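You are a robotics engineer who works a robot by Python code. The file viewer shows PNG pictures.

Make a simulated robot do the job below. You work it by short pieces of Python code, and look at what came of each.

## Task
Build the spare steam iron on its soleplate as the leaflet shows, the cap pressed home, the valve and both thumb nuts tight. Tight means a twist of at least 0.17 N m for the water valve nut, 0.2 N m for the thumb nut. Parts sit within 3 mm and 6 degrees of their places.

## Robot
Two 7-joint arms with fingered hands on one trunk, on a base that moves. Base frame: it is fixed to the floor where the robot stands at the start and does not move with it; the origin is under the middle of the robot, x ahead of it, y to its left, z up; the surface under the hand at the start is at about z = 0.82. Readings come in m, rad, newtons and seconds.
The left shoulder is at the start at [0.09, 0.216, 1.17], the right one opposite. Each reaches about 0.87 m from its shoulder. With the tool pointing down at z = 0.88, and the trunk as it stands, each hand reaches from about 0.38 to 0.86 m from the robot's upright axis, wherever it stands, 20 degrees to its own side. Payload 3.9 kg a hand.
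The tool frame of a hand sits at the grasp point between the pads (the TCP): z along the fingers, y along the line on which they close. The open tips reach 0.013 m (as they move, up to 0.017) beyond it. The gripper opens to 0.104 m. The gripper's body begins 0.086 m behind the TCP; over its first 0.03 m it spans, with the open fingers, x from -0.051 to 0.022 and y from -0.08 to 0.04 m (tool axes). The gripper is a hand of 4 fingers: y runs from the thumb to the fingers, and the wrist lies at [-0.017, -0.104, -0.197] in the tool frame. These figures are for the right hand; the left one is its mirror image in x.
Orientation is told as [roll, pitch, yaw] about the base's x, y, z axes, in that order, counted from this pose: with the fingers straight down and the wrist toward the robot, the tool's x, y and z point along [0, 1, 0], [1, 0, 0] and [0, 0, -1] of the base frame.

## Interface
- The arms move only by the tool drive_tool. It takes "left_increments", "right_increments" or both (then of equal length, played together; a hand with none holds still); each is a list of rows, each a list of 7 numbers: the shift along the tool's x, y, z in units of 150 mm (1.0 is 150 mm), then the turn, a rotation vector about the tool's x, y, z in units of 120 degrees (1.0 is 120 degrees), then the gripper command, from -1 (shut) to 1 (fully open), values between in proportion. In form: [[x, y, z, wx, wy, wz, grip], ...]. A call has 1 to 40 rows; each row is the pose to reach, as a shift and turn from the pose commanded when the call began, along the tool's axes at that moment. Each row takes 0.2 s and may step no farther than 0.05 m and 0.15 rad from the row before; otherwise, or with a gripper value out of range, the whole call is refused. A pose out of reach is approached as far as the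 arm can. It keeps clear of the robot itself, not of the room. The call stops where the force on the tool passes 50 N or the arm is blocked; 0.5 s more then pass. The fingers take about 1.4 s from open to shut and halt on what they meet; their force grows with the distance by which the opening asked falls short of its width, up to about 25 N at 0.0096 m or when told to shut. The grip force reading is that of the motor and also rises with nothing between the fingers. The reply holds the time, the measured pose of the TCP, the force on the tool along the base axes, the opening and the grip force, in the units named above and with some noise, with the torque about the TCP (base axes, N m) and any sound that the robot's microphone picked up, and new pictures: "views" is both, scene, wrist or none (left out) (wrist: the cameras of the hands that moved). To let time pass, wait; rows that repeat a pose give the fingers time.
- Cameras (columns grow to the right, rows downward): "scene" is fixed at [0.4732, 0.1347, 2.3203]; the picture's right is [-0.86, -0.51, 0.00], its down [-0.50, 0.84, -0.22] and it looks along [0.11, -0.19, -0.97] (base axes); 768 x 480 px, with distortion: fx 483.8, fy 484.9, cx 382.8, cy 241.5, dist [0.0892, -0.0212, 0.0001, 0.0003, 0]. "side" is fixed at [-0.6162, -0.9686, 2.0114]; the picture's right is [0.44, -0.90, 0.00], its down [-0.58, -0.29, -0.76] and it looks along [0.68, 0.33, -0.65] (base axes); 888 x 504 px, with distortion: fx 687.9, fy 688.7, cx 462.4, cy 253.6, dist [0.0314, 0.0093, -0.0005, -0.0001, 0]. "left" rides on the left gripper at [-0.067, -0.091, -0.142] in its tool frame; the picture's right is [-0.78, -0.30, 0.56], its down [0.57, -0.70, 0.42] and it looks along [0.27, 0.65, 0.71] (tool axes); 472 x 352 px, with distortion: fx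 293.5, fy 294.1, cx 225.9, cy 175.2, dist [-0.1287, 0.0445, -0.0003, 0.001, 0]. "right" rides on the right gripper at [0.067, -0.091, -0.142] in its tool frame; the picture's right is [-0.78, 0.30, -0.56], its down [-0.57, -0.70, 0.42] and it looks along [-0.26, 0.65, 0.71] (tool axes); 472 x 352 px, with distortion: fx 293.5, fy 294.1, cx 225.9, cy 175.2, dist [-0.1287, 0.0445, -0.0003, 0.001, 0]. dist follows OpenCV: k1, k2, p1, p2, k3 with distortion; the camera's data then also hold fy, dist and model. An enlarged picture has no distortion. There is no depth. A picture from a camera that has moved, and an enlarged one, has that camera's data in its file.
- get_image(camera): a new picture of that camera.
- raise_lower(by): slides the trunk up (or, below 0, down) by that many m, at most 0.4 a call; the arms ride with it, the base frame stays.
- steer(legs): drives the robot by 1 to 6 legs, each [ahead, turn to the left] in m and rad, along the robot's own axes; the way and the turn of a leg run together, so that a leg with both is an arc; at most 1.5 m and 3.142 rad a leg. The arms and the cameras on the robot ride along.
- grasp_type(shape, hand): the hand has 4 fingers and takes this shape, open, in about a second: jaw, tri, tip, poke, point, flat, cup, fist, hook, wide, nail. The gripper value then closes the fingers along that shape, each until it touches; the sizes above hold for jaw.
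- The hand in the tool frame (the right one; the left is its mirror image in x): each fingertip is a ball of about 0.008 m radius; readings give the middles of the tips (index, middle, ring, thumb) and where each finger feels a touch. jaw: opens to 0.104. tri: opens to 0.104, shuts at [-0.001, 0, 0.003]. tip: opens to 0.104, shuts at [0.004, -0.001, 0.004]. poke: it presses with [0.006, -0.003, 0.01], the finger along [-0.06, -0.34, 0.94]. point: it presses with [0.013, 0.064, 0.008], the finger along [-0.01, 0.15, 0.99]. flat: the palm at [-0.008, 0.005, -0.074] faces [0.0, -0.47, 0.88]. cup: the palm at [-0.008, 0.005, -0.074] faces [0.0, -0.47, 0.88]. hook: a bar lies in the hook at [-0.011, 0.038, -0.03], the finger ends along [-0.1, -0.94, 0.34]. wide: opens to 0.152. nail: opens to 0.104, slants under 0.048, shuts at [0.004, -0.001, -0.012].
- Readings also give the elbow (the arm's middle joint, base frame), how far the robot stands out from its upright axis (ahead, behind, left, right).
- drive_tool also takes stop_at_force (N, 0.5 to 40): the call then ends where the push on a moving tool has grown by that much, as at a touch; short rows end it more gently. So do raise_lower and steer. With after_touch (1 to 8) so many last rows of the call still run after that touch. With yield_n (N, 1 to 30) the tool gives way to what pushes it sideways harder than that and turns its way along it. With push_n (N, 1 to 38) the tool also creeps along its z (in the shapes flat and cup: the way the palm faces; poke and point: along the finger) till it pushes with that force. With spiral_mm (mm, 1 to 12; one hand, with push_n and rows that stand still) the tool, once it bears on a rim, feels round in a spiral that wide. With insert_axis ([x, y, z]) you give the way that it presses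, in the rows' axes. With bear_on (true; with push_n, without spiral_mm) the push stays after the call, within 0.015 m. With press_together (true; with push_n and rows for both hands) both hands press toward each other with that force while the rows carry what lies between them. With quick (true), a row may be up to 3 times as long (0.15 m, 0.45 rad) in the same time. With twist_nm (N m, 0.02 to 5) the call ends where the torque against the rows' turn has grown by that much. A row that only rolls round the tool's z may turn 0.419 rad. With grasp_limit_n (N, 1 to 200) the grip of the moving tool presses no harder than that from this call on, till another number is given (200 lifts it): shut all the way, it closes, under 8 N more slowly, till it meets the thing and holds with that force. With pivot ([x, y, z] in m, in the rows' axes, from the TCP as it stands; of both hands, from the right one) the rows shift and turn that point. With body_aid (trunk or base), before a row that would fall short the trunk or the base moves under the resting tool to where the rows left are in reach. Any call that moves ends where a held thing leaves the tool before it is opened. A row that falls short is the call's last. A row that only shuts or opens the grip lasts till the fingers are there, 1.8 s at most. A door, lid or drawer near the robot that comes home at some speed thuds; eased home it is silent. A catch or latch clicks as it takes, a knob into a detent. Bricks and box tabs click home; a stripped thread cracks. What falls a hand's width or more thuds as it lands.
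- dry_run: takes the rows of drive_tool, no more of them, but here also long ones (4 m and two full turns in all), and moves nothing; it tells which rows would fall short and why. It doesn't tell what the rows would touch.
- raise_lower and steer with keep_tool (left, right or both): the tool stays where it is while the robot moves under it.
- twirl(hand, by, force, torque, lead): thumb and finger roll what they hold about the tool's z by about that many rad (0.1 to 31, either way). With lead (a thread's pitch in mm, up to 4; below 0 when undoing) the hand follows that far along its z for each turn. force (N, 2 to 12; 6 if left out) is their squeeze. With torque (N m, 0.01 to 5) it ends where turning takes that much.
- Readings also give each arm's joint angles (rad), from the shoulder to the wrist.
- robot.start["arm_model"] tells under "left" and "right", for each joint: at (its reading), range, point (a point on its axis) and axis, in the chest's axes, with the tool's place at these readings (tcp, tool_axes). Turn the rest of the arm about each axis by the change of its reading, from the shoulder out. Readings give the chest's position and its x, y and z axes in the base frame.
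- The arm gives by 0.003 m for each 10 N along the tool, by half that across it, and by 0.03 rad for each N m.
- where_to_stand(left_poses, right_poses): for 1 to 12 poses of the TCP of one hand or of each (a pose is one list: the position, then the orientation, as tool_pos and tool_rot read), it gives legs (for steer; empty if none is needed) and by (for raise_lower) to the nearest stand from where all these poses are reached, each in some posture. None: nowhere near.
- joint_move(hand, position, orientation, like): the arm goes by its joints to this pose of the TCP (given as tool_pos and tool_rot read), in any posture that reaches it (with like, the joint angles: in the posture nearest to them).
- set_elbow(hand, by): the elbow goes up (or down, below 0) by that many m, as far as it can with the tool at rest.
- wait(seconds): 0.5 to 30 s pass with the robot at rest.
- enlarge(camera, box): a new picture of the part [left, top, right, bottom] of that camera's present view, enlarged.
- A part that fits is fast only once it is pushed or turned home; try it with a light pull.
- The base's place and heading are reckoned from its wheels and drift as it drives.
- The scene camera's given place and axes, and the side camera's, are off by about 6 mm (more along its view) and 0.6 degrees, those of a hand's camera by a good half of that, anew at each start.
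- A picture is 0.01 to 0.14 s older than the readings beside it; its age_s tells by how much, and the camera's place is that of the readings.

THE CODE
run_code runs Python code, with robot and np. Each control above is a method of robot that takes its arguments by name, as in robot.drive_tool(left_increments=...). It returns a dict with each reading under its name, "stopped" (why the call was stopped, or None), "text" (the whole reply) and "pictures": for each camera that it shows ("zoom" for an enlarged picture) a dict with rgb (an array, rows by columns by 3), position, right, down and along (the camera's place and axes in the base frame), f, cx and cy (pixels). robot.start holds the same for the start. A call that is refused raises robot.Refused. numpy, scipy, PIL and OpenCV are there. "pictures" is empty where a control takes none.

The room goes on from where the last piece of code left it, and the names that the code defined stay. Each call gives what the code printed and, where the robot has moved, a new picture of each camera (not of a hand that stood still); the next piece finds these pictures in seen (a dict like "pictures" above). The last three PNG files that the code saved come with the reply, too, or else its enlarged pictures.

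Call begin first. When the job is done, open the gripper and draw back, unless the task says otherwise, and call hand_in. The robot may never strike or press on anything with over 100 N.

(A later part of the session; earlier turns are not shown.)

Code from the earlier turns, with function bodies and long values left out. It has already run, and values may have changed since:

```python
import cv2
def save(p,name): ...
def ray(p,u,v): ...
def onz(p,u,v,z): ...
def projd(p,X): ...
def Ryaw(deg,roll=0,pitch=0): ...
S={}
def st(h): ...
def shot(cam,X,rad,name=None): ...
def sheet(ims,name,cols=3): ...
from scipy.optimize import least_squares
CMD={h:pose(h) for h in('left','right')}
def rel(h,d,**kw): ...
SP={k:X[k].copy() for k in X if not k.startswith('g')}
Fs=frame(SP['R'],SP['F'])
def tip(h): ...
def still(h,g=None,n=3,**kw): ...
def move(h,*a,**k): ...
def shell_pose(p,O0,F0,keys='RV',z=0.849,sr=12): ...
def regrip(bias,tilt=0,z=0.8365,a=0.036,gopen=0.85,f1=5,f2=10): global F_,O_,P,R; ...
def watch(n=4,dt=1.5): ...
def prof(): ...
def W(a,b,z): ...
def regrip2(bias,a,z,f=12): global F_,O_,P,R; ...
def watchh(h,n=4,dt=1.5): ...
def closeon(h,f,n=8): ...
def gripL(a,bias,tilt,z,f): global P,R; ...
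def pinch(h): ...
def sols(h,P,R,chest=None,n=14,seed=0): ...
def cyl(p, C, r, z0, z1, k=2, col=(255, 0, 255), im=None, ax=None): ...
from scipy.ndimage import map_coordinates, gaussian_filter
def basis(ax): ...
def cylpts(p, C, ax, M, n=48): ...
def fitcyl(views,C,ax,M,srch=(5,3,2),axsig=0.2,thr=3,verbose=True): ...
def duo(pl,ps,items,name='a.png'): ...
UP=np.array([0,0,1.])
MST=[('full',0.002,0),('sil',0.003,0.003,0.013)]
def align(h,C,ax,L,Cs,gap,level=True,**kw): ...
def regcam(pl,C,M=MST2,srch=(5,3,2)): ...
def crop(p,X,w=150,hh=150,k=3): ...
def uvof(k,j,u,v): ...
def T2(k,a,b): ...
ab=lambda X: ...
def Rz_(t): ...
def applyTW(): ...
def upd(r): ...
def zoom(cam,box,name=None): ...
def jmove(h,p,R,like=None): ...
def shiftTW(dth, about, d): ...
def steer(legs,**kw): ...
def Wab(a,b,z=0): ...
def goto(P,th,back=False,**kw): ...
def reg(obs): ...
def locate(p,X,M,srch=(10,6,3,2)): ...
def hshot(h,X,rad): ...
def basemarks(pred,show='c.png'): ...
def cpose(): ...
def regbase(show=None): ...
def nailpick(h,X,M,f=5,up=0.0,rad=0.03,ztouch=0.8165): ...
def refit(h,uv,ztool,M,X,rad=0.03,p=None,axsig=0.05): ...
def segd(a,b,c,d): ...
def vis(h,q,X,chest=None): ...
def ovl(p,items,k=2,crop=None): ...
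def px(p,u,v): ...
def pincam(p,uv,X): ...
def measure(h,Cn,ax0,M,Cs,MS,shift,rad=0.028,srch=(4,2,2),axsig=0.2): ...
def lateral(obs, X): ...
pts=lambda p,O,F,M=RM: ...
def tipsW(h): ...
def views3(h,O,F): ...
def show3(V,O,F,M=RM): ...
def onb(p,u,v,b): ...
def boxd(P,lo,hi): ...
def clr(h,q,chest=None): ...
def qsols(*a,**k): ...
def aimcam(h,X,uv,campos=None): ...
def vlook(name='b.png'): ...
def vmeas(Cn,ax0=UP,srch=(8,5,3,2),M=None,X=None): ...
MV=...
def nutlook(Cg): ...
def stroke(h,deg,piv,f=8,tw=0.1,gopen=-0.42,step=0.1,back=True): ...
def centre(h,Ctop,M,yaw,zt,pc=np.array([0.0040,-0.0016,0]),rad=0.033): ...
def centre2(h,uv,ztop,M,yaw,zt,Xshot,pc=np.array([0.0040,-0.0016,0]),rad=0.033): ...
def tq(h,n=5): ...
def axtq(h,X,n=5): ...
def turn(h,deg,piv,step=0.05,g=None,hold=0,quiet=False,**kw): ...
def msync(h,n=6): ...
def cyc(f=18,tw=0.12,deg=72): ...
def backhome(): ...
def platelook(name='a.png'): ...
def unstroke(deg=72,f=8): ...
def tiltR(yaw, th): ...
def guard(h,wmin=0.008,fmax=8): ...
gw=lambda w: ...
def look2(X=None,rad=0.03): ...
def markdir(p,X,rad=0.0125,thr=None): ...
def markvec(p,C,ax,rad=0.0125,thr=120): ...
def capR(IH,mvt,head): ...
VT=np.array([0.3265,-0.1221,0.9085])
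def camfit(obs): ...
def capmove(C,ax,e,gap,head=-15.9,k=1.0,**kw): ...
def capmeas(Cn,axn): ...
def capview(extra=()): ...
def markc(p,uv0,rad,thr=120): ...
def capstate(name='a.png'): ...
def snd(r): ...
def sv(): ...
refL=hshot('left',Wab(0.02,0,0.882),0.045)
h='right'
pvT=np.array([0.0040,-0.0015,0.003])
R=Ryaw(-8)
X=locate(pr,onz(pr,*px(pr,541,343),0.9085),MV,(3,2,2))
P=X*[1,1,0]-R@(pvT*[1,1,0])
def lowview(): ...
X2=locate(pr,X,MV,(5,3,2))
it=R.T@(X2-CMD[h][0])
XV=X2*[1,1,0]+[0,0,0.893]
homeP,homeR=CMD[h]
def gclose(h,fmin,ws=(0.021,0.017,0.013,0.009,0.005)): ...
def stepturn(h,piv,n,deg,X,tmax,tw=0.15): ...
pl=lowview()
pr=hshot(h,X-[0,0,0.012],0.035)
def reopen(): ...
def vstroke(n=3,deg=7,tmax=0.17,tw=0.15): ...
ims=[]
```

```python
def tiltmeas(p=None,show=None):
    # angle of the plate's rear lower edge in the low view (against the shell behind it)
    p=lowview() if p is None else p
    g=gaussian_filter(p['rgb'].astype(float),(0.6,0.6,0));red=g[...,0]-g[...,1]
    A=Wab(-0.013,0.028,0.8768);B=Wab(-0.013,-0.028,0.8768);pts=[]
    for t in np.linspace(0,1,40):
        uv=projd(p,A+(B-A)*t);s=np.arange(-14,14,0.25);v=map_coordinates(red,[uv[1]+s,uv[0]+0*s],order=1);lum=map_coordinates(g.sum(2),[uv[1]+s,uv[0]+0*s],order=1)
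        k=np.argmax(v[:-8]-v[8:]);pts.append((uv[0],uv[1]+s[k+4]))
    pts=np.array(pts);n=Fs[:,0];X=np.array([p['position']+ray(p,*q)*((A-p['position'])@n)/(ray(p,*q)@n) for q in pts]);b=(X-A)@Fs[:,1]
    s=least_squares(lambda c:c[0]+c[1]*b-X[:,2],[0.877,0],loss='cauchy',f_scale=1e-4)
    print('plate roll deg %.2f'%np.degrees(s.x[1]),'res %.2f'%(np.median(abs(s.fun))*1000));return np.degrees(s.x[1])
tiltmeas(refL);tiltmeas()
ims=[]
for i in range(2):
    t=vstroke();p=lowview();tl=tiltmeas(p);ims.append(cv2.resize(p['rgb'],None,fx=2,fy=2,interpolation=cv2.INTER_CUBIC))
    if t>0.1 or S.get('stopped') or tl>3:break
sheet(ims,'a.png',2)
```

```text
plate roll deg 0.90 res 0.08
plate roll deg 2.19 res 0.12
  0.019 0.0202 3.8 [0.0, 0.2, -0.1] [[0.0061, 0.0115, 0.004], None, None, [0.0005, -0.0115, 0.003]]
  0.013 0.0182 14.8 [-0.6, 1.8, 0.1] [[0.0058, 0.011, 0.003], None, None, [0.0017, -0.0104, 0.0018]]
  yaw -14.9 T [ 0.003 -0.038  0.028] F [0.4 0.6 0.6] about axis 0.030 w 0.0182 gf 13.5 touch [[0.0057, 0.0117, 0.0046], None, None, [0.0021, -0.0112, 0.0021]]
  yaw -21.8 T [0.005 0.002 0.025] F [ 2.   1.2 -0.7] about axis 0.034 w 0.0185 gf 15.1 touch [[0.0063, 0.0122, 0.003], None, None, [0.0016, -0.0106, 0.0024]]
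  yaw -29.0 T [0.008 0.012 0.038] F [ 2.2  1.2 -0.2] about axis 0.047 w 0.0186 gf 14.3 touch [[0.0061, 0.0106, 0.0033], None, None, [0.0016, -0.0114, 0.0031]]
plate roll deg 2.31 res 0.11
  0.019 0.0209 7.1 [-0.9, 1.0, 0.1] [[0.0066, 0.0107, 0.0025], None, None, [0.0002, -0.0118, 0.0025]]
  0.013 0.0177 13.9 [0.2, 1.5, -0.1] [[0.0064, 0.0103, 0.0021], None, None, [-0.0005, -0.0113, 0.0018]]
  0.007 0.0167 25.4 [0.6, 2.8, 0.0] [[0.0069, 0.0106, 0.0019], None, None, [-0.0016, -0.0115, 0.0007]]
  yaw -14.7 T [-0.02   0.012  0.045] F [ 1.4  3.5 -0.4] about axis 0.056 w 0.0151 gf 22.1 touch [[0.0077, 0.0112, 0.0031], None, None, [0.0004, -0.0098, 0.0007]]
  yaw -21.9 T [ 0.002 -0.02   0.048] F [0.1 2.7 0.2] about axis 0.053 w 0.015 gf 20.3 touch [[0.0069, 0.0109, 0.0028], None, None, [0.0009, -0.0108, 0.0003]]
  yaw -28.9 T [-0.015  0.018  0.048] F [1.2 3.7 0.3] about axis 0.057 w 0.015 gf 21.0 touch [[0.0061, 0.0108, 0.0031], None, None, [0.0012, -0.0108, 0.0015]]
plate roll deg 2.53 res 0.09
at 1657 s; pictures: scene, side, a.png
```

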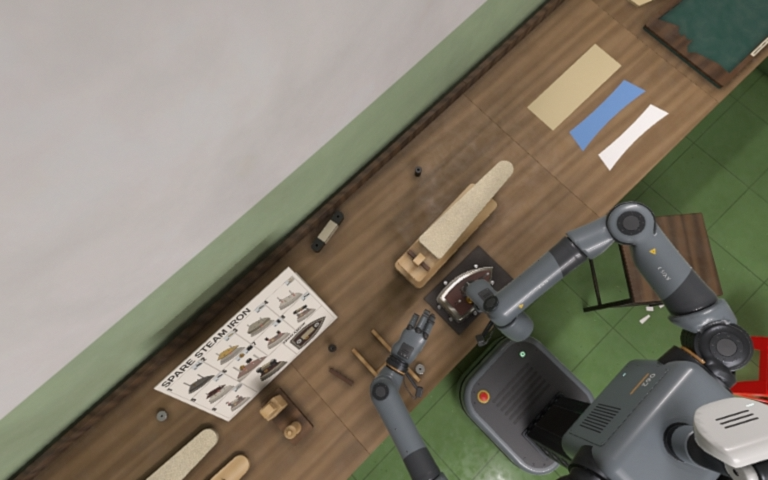

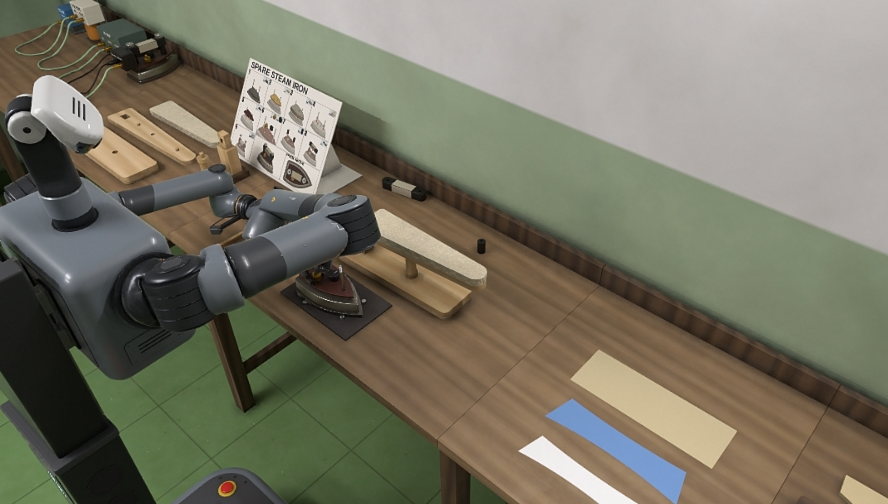

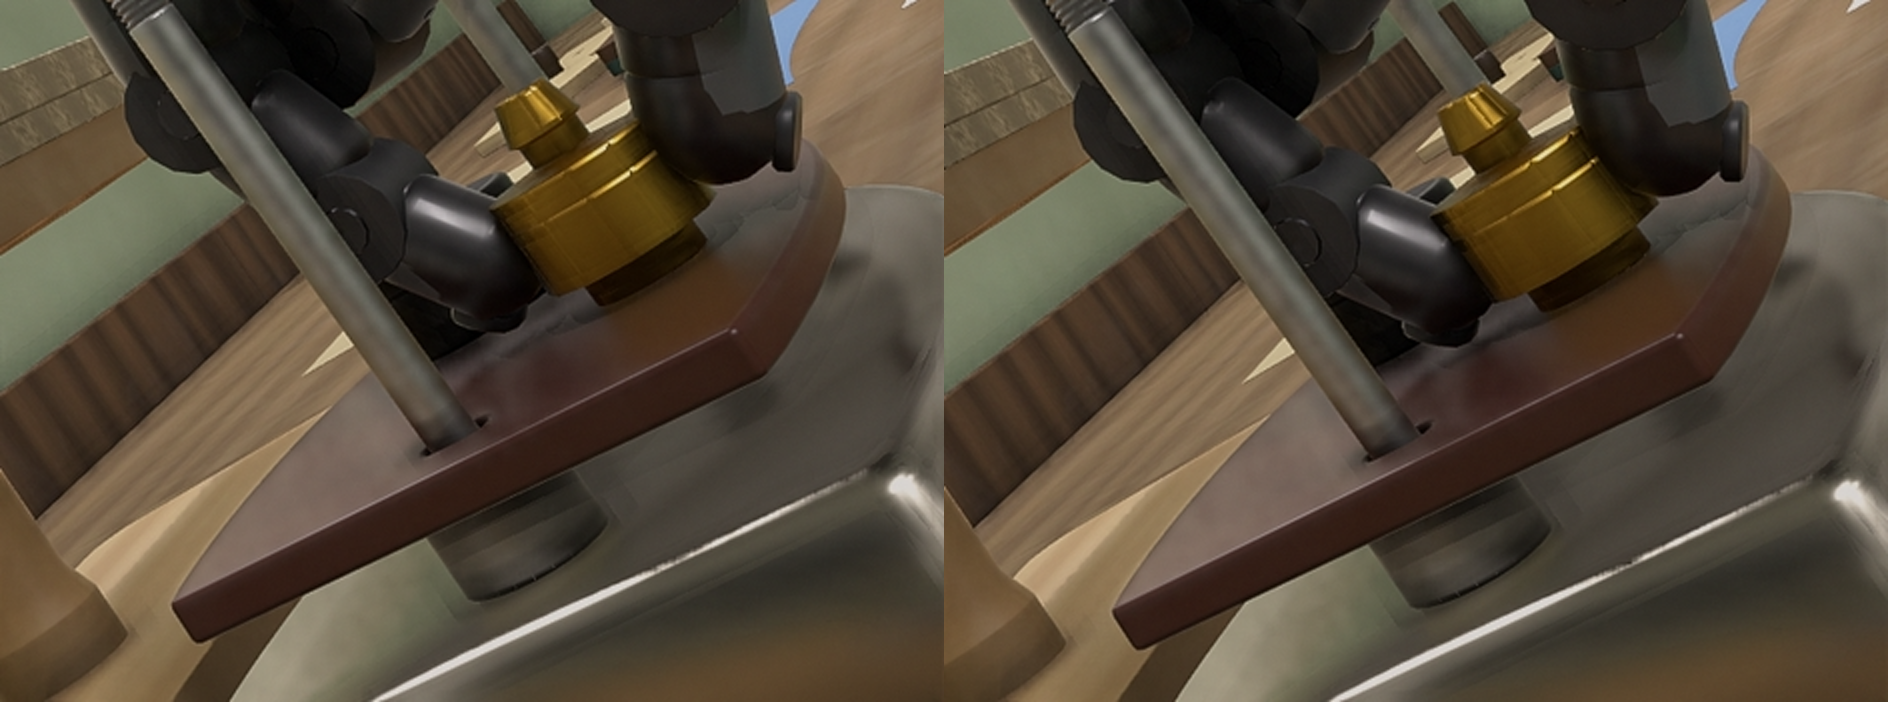

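```python
ims=[]
for i in range(2):
    t=vstroke();p=lowview();tl=tiltmeas(p);ims.append(cv2.resize(p['rgb'],None,fx=2,fy=2,interpolation=cv2.INTER_CUBIC))
    if t>0.15 or S.get('stopped') or tl>3.3:break
sheet(ims,'a.png',2)
```

```text
0.019 0.0205 3.2 [0.4, -0.3, 0.3] [[0.008, 0.0112, 0.0043], None, None, [0.0014, -0.0112, 0.0031]]
  0.013 0.0183 13.6 [0.3, 0.5, 0.2] [[0.0082, 0.0112, 0.0029], None, None, [-0.0003, -0.0103, 0.0025]]
  0.007 0.0153 22.5 [1.5, 0.5, 0.2] [[0.007, 0.011, 0.0033], None, None, [-0.0005, -0.0111, 0.0023]]
  yaw -14.5 T [-0.002  0.015  0.042] F [-0.1 -0.7 -0.1] about axis 0.041 w 0.0154 gf 22.4 touch [[0.0076, 0.0112, 0.003], None, None, [0.0006, -0.0107, 0.0022]]
  yaw -21.8 T [-0.015 -0.002  0.035] F [ 1.  -2.3  0.2] about axis 0.037 w 0.0149 gf 20.8 touch [[0.0079, 0.0106, 0.0029], None, None, [0.0019, -0.0111, 0.0021]]
  yaw -28.9 T [0.    0.038 0.027] F [ 1.4  0.6 -0.1] about axis 0.035 w 0.0149 gf 21.2 touch [[0.0069, 0.0118, 0.0031], None, None, [0.0013, -0.0117, 0.0021]]
plate roll deg 2.31 res 0.08
  0.019 0.0211 5.6 [-0.2, 0.9, 0.5] [[0.0066, 0.0108, 0.0027], None, None, [0.0026, -0.0104, 0.0021]]
  0.013 0.0181 15.0 [-0.2, 1.3, 0.0] [[0.0072, 0.0108, 0.0036], None, None, [0.0008, -0.0099, 0.0018]]
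  yaw -15.0 T [-0.015  0.     0.07 ] F [ 1.5  1.4 -1.2] about axis 0.079 w 0.0184 gf 14.6 touch [[0.0066, 0.0121, 0.0028], None, None, [0.0022, -0.0111, 0.0017]]
  yaw -21.9 T [ 0.012 -0.003  0.048] F [ 1.7  1.8 -0.6] about axis 0.057 w 0.0185 gf 13.4 touch [[0.0066, 0.0121, 0.0021], None, None, [0.0016, -0.0108, 0.0019]]
  yaw -28.6 T [0.002 0.    0.105] F [1.3 2.1 0.3] about axis 0.110 w 0.0192 gf 15.9 touch [[0.0068, 0.0118, 0.0025], None, None, [0.0006, -0.0116, 0.0019]]
plate roll deg 2.29 res 0.11
at 1688 s; pictures: scene, right, side, a.png
```

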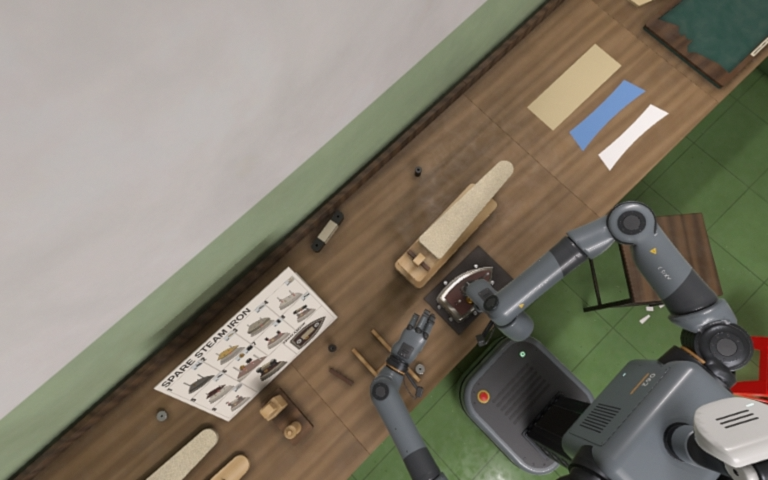

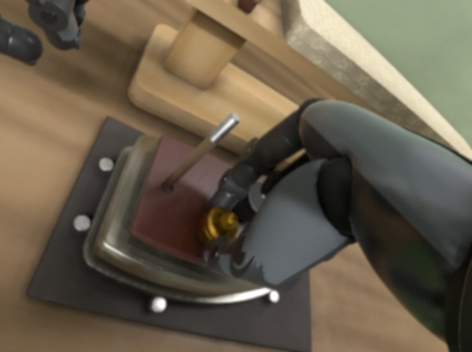

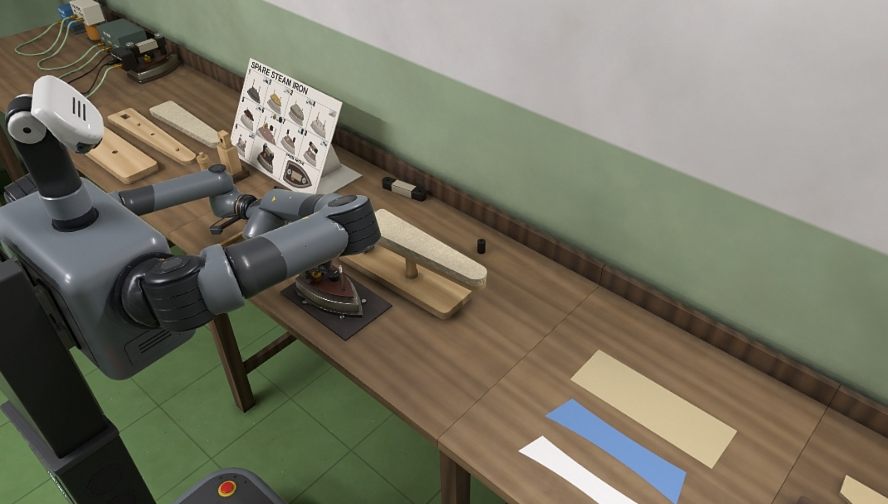

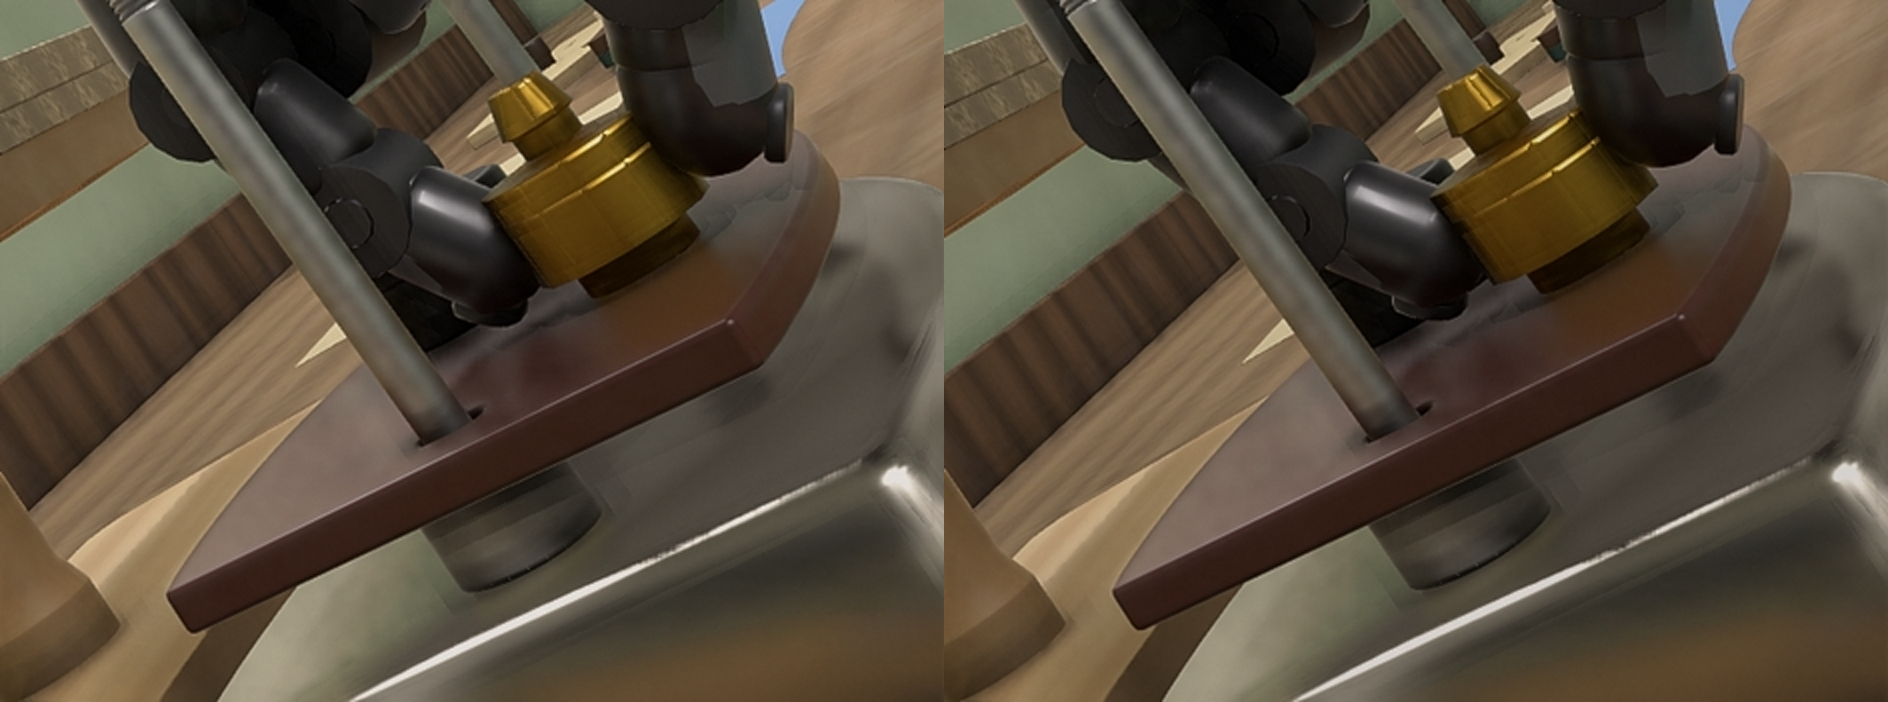

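```python
def vstroke(n=3,deg=7,tmax=0.24,tw=0.3):
    reopen();t0=axtq(h,XV,6);gclose(h,20,ws=(0.019,0.013,0.007));t=stepturn(h,pvT,n,deg,XV,tmax,tw);return t
t=vstroke();p=lowview();tl=tiltmeas(p);save(cv2.resize(p['rgb'],None,fx=2,fy=2,interpolation=cv2.INTER_CUBIC),'a.png')
```

```text
yaw -7.8 T [-0.003  0.013 -0.002] F [-0.1 -0.4 -0.1] about axis -0.002 w 0.0281 gf 0.1 touch None
  0.019 0.0226 9.5 [1.4, 0.8, 0.1] [[0.0072, 0.0108, 0.0028], None, None, [0.001, -0.0107, 0.0021]]
  0.013 0.0193 17.8 [0.8, 1.4, 0.0] [[0.0066, 0.0105, 0.0034], None, None, [-0.0001, -0.0107, 0.0017]]
  0.007 0.0183 24.9 [0.8, 1.7, -0.7] [[0.007, 0.0111, 0.0033], None, None, [0.0004, -0.0108, 0.0023]]
  yaw -14.8 T [ 0.01  -0.     0.105] F [1.9 1.5 0.1] about axis 0.116 w 0.0178 gf 25.0 touch [[0.0071, 0.0119, 0.0032], None, None, [-0.0002, -0.0109, 0.0019]]
  yaw -21.8 T [0.01  0.032 0.162] F [ 1.3 -2.3  0.9] about axis 0.170 w 0.0177 gf 24.9 touch [[0.007, 0.0107, 0.0028], None, None, [0.0008, -0.0114, 0.0014]]
  yaw -28.4 T [ 0.002 -0.01   0.222] F [-0.4  1.   0. ] about axis 0.221 w 0.0175 gf 25.1 touch [[0.0055, 0.011, 0.0026], None, None, [0.0021, -0.0108, 0.0018]]
plate roll deg 2.55 res 0.11
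at 1706 s; pictures: scene, side, a.png
```

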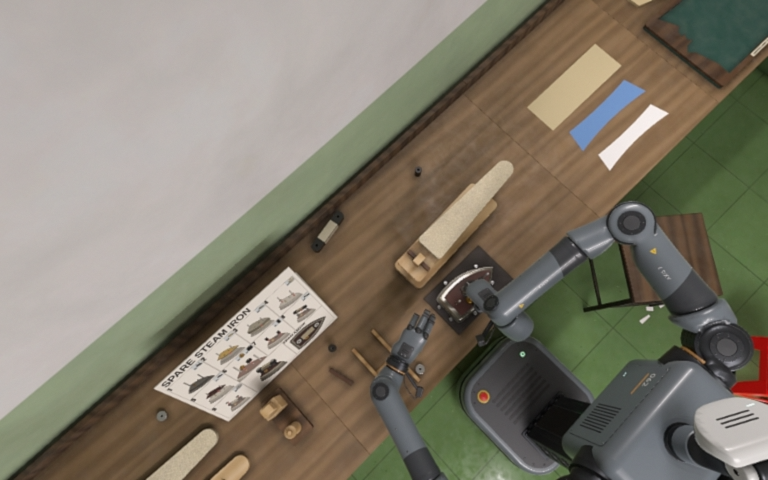

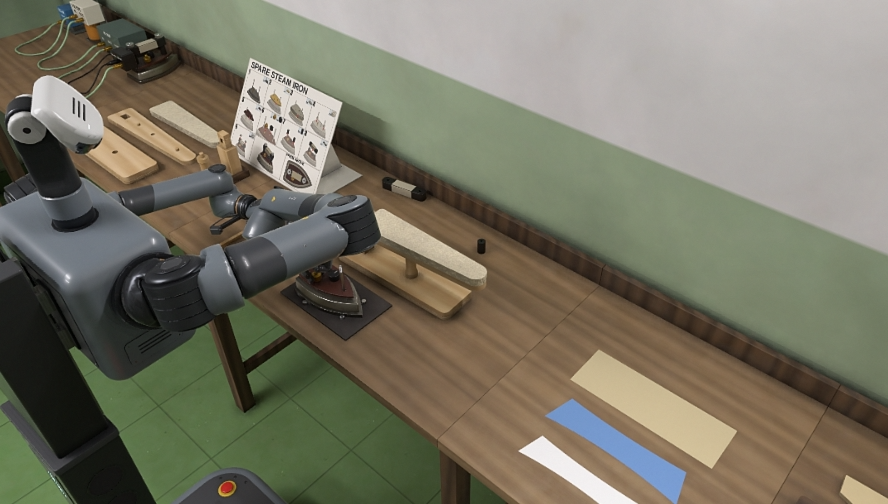

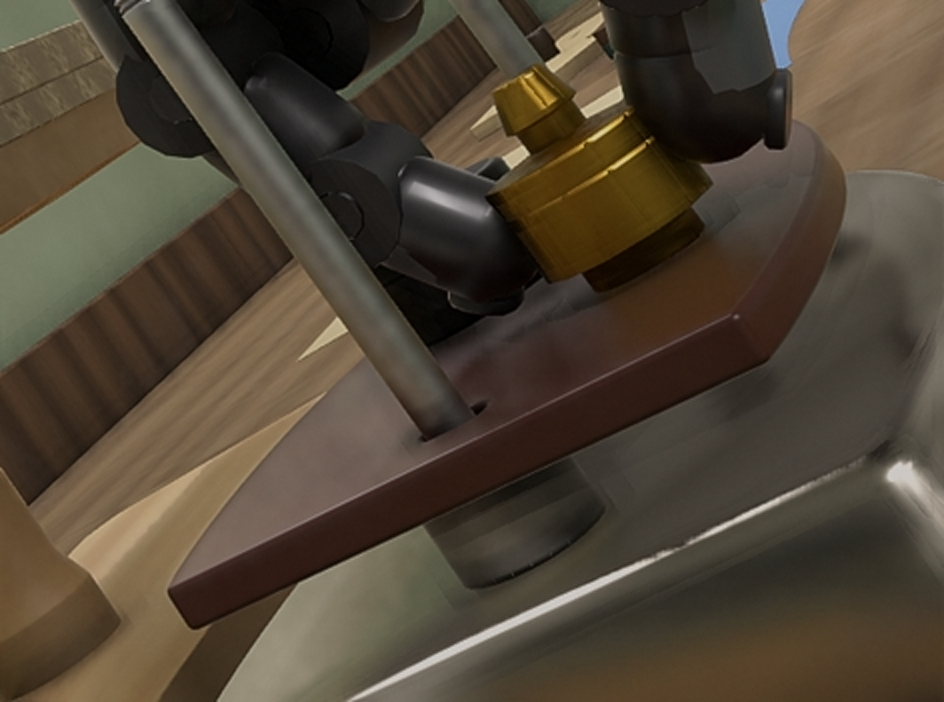

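```python
axtq(h,XV,8)
im0=hshot('left',VT-[0,0,0.012],0.02)
t=vstroke(n=8,deg=2,tmax=0.255,tw=0.35);axtq(h,XV,8)
im1=hshot('left',VT-[0,0,0.012],0.02)
tiltmeas();sheet([cv2.resize(p['rgb'],None,fx=2,fy=2,interpolation=cv2.INTER_CUBIC) for p in (im0,im1)],'a.png',2)
```

```text
yaw -28.4 T [ 0.008 -0.008  0.226] F [-0.6  0.7 -0.1] about axis 0.224 w 0.0172 gf 24.8 touch [[0.0065, 0.0105, 0.0031], None, None, [0.0007, -0.0107, 0.0022]]
  yaw -7.9 T [-0.008  0.005  0.01 ] F [0.5 0.2 0.2] about axis 0.013 w 0.0296 gf 0.0 touch None
  0.019 0.0196 2.7 [1.4, -0.7, 0.4] [[0.0073, 0.0117, 0.002], None, None, [0.0021, -0.0108, 0.0021]]
  0.013 0.0196 8.6 [1.7, 0.5, 0.7] [[0.0063, 0.0106, 0.0029], None, None, [0.0018, -0.0107, 0.0016]]
  0.007 0.0177 11.8 [2.4, 0.5, 0.2] [[0.0062, 0.0113, 0.0026], None, None, [0.0005, -0.0107, 0.001]]
  yaw -9.9 T [-0.018 -0.025 -0.015] F [1.  1.8 0.4] about axis -0.007 w 0.0159 gf 22.7 touch [[0.0078, 0.0115, 0.0034], None, None, [0.0007, -0.0097, 0.0004]]
  yaw -12.0 T [-0.005 -0.035  0.03 ] F [ 2.4  1.3 -0.1] about axis 0.043 w 0.016 gf 23.7 touch [[0.007, 0.0112, 0.0024], None, None, [0.0008, -0.0101, 0.0011]]
  yaw -13.7 T [-0.01  -0.02   0.118] F [1.8 1.8 0. ] about axis 0.128 w 0.016 gf 24.0 touch [[0.0073, 0.0112, 0.0031], None, None, [0.0008, -0.0112, 0.0004]]
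  yaw -15.5 T [-0.018 -0.015  0.143] F [ 3.6  3.4 -0.5] about axis 0.162 w 0.016 gf 23.5 touch [[0.0061, 0.0107, 0.0037], None, None, [0.0027, -0.011, 0.0024]]
  yaw -17.6 T [-0.01  -0.025  0.135] F [ 2.8  4.3 -0. ] about axis 0.152 w 0.0156 gf 22.9 touch [[0.0065, 0.0124, 0.0032], None, None, [0.0022, -0.0113, 0.0022]]
  yaw -19.5 T [-0.013 -0.02   0.135] F [ 3.   4.3 -0.1] about axis 0.153 w 0.0157 gf 22.9 touch [[0.0052, 0.011, 0.0023], None, None, [0.0018, -0.0109, 0.0026]]
  yaw -21.7 T [-0.008 -0.015  0.173] F [2.8 5.1 0.1] about axis 0.190 w 0.0156 gf 22.3 touch [[0.0061, 0.0104, 0.0027], None, None, [0.0007, -0.0103, 0.002]]
  yaw -23.3 T [-0.005 -0.038  0.155] F [3.1 4.5 0.5] about axis 0.169 w 0.0156 gf 22.7 touch [[0.0057, 0.0101, 0.0028], None, None, [0.0016, -0.0113, 0.002]]
  yaw -23.3 T [ 0.006 -0.035  0.179] F [ 3.2  4.6 -0.1] about axis 0.194 w 0.0155 gf 22.5 touch [[0.0055, 0.0115, 0.003], None, None, [0.0005, -0.0113, 0.0019]]
plate roll deg 2.17 res 0.11
at 1737 s; pictures: scene, right, side, a.png
```

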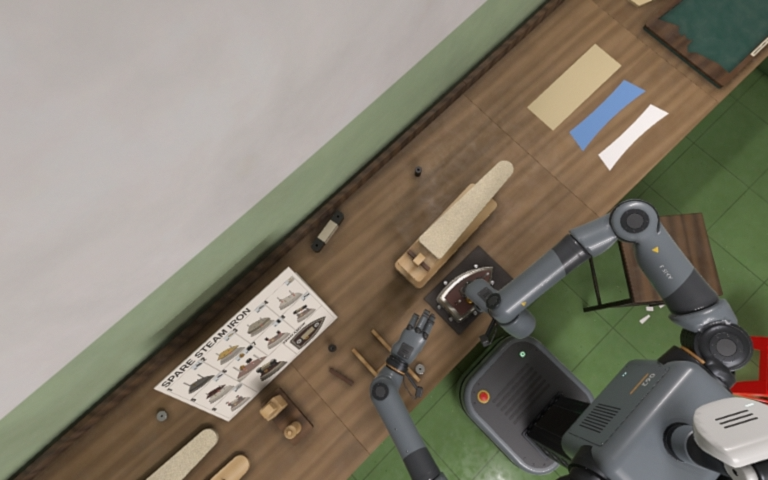

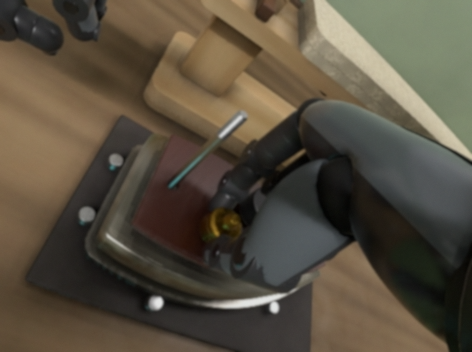

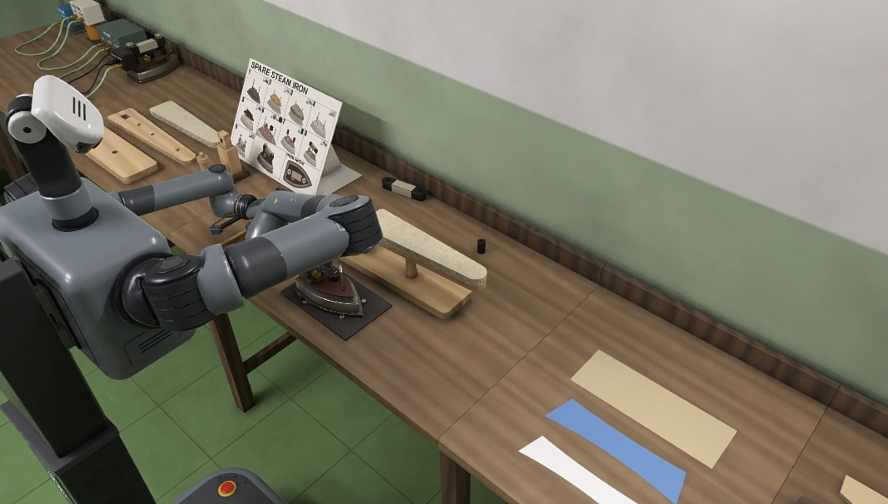

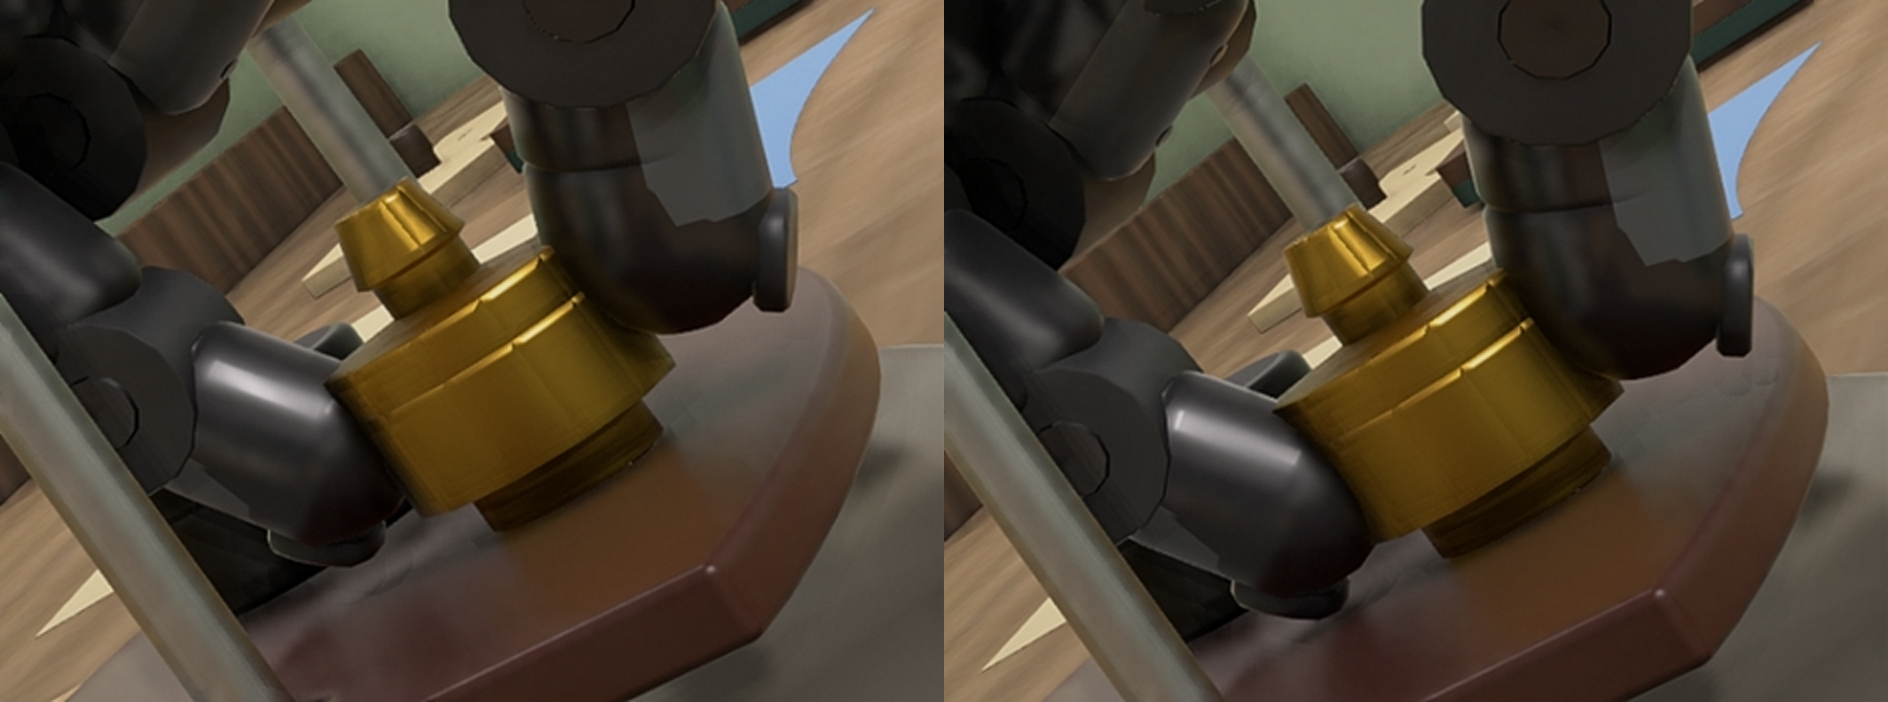

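```python
def balance(h,F,k=0.00018):
    d=np.array([F[0],F[1],0])*k
    if np.linalg.norm(d)>0.0003: rel(h,d)
def tighten(h,piv,X,n,deg,tmax):
    out=[]
    for i in range(n):
        r=turn(h,deg,piv,step=0.025,twist_nm=0.4,quiet=True);s_=snd(r)
        if s_:print(s_)
        T,F=tq(h,5);r_=np.array(S[h+'_tool_pos'])-X;t=T[2]+r_[0]*F[1]-r_[1]*F[0];out.append(t)
        print('  yaw %.1f'%np.degrees(S[h+'_tool_rot'][2]),'t %.3f'%t,'Ftool',(CMD[h][1].T@F).round(1),'w',S[h+'_grip_width'],'gf',S[h+'_finger_force'],S[h+'_fingertips'][0],S[h+'_fingertips'][3]);guard(h,0.006,9)
        if r['stopped'] or t>tmax:break
        balance(h,F)
    return out
reopen();im0=hshot('left',VT-[0,0,0.012],0.02);axtq(h,XV,6)
gclose(h,20,ws=(0.019,0.013,0.007));still(h,g=-1,n=4);T,F=tq(h,3);balance(h,F)
o=tighten(h,pvT,XV,7,3,0.28)
im1=hshot('left',VT-[0,0,0.012],0.02)
tiltmeas();sheet([cv2.resize(p['rgb'],None,fx=2,fy=2,interpolation=cv2.INTER_CUBIC) for p in (im0,im1)],'a.png',2)
```

```text
yaw -7.9 T [0.002 0.005 0.003] F [0.3 0.1 0.2] about axis 0.005 w 0.0276 gf 0.1 touch None
  0.019 0.0195 1.7 [0.2, 0.9, -0.1] [[0.0071, 0.0103, 0.0024], None, None, [0.0019, -0.0108, 0.0034]]
  0.013 0.0177 11.3 [0.0, -0.2, 0.7] [[0.0074, 0.0116, 0.0018], None, None, [0.0015, -0.011, 0.0021]]
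  0.007 0.016 24.2 [-0.6, 0.6, 0.2] [[0.0068, 0.0102, 0.0022], None, None, [0.0002, -0.0103, 0.0006]]
  yaw -10.9 t 0.055 Ftool [ 0.6 -1.1 -0.2] w 0.0161 gf 25.2 [0.0076, 0.0144, 0.0044] [-0.0006, -0.016, 0.0022]
  yaw -13.7 t 0.110 Ftool [1.9 0.3 2.4] w 0.0156 gf 24.7 [0.0082, 0.0147, 0.0052] [-0.0005, -0.0161, 0.0018]
  yaw -16.7 t 0.197 Ftool [-0.4 -1.7  3.2] w 0.0157 gf 24.9 [0.008, 0.0141, 0.0039] [-0.0013, -0.016, 0.0033]
  yaw -19.7 t 0.189 Ftool [ 1.6 -0.2  1.9] w 0.0154 gf 25.4 [0.008, 0.0138, 0.0041] [0.0, -0.0163, 0.0032]
  yaw -22.6 t 0.192 Ftool [2.3 0.1 1.8] w 0.0154 gf 24.7 [0.008, 0.0138, 0.0041] [-0.0011, -0.0155, 0.0034]
  yaw -25.6 t 0.259 Ftool [ 2.3 -0.6  3.3] w 0.0152 gf 25.3 [0.0086, 0.0134, 0.0032] [-0.0011, -0.0155, 0.0034]
  yaw -28.3 t 0.337 Ftool [1.4 0.3 1.8] w 0.0154 gf 25.1 [0.0086, 0.0134, 0.0032] [-0.0015, -0.0168, 0.0022]
plate roll deg 2.41 res 0.10
at 1767 s; pictures: scene, right, side, a.png
```

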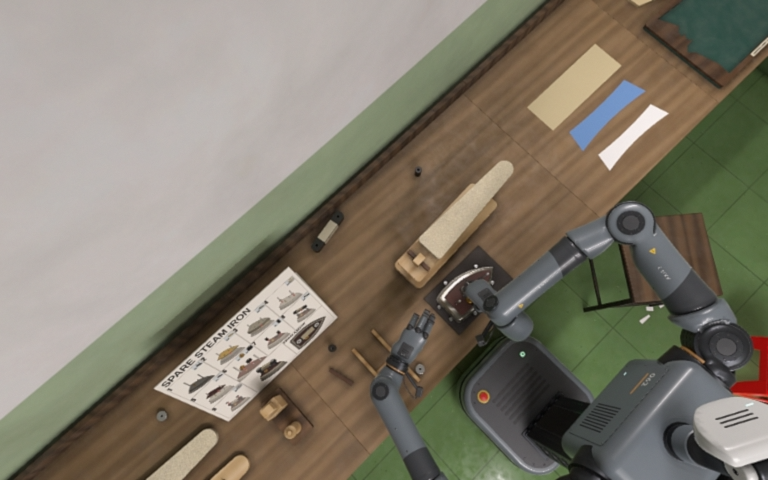

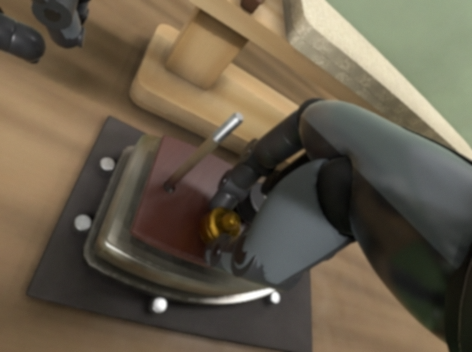

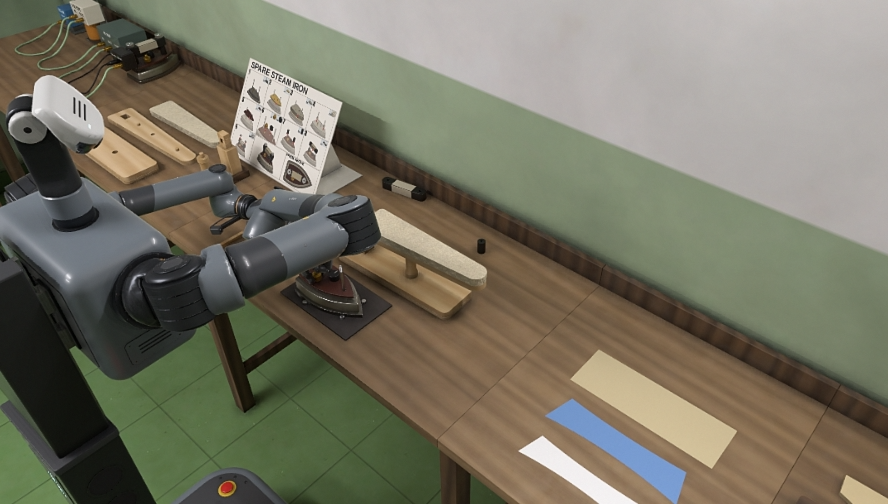

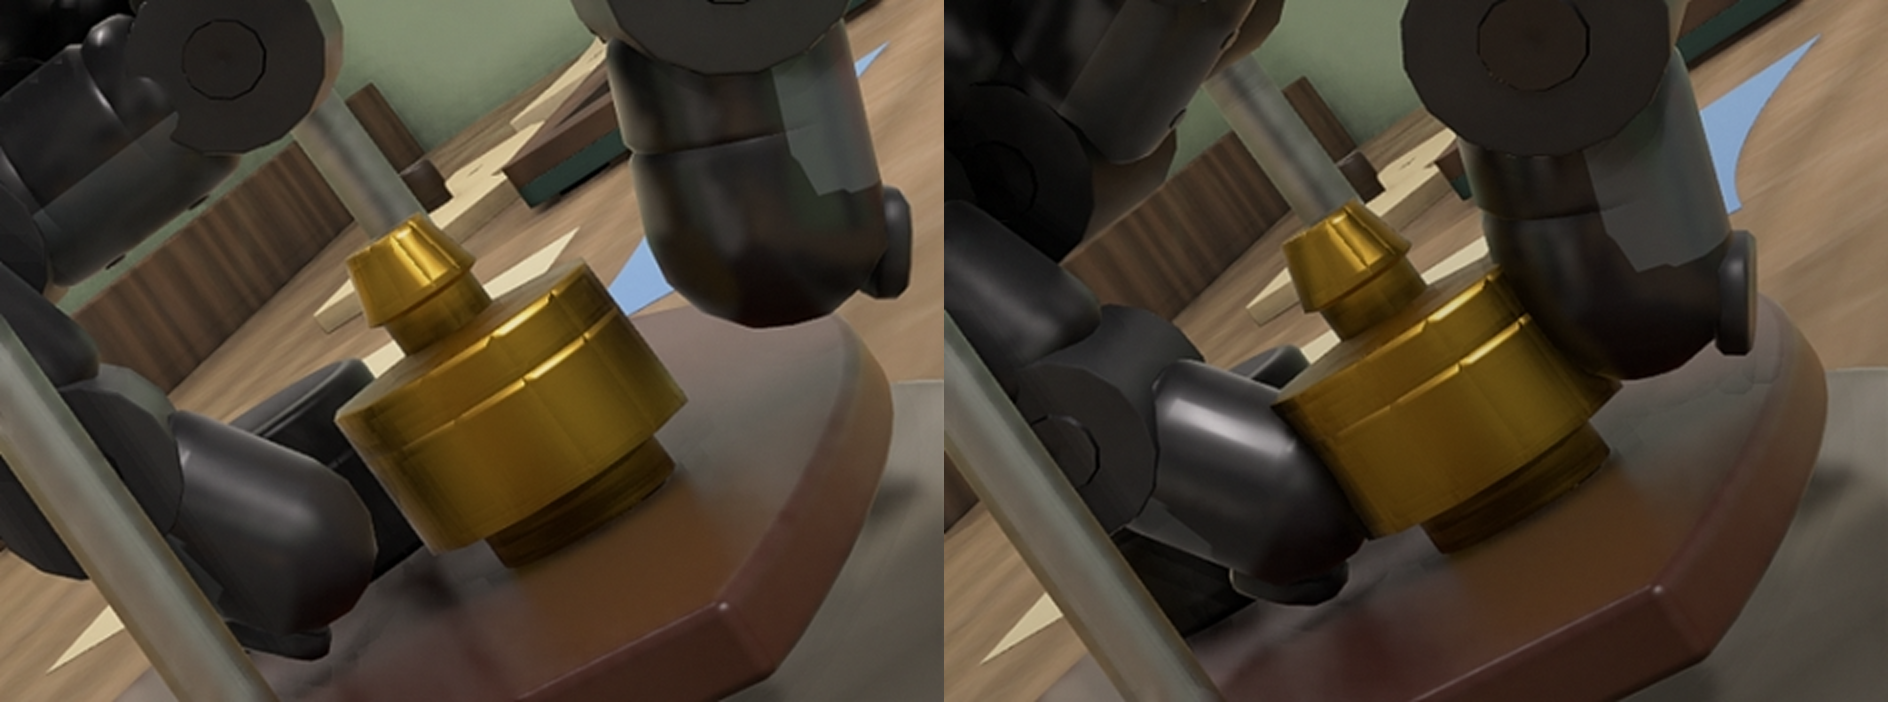

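```python
reopen()
rel(h,[0,0,0.03],step=0.005,stop_at_force=3);rel(h,[0,0,0.11],step=0.025,stop_at_force=4)
move(h,np.array([0.14,-0.62,1.06]),Ryaw(-45),via=[(np.array([0.28,-0.25,1.07]),Ryaw(-20))],check=True)
p=lowview();tiltmeas(p);capstate('a.png');save(cv2.resize(p['rgb'],None,fx=2,fy=2,interpolation=cv2.INTER_CUBIC),'b.png')
Xc=np.array([0.338,-0.148,0.92]);sc=shot('scene',Xc,0.06);sd=shot('side',Xc,0.06)
items=[(SP['R'],UP,MST),(SP['F'],UP,MST),(VT,UP,[('full',0.003,0)])]
save(ovl(sc,items,2),'c.png')
```

```text
plate roll deg 2.51 res 0.12
top z 0.8986 lateral 0.17
mark axis -14.2 radial -16.1 91
at 1780 s; pictures: scene, right, side, a.png, b.png, c.png
```

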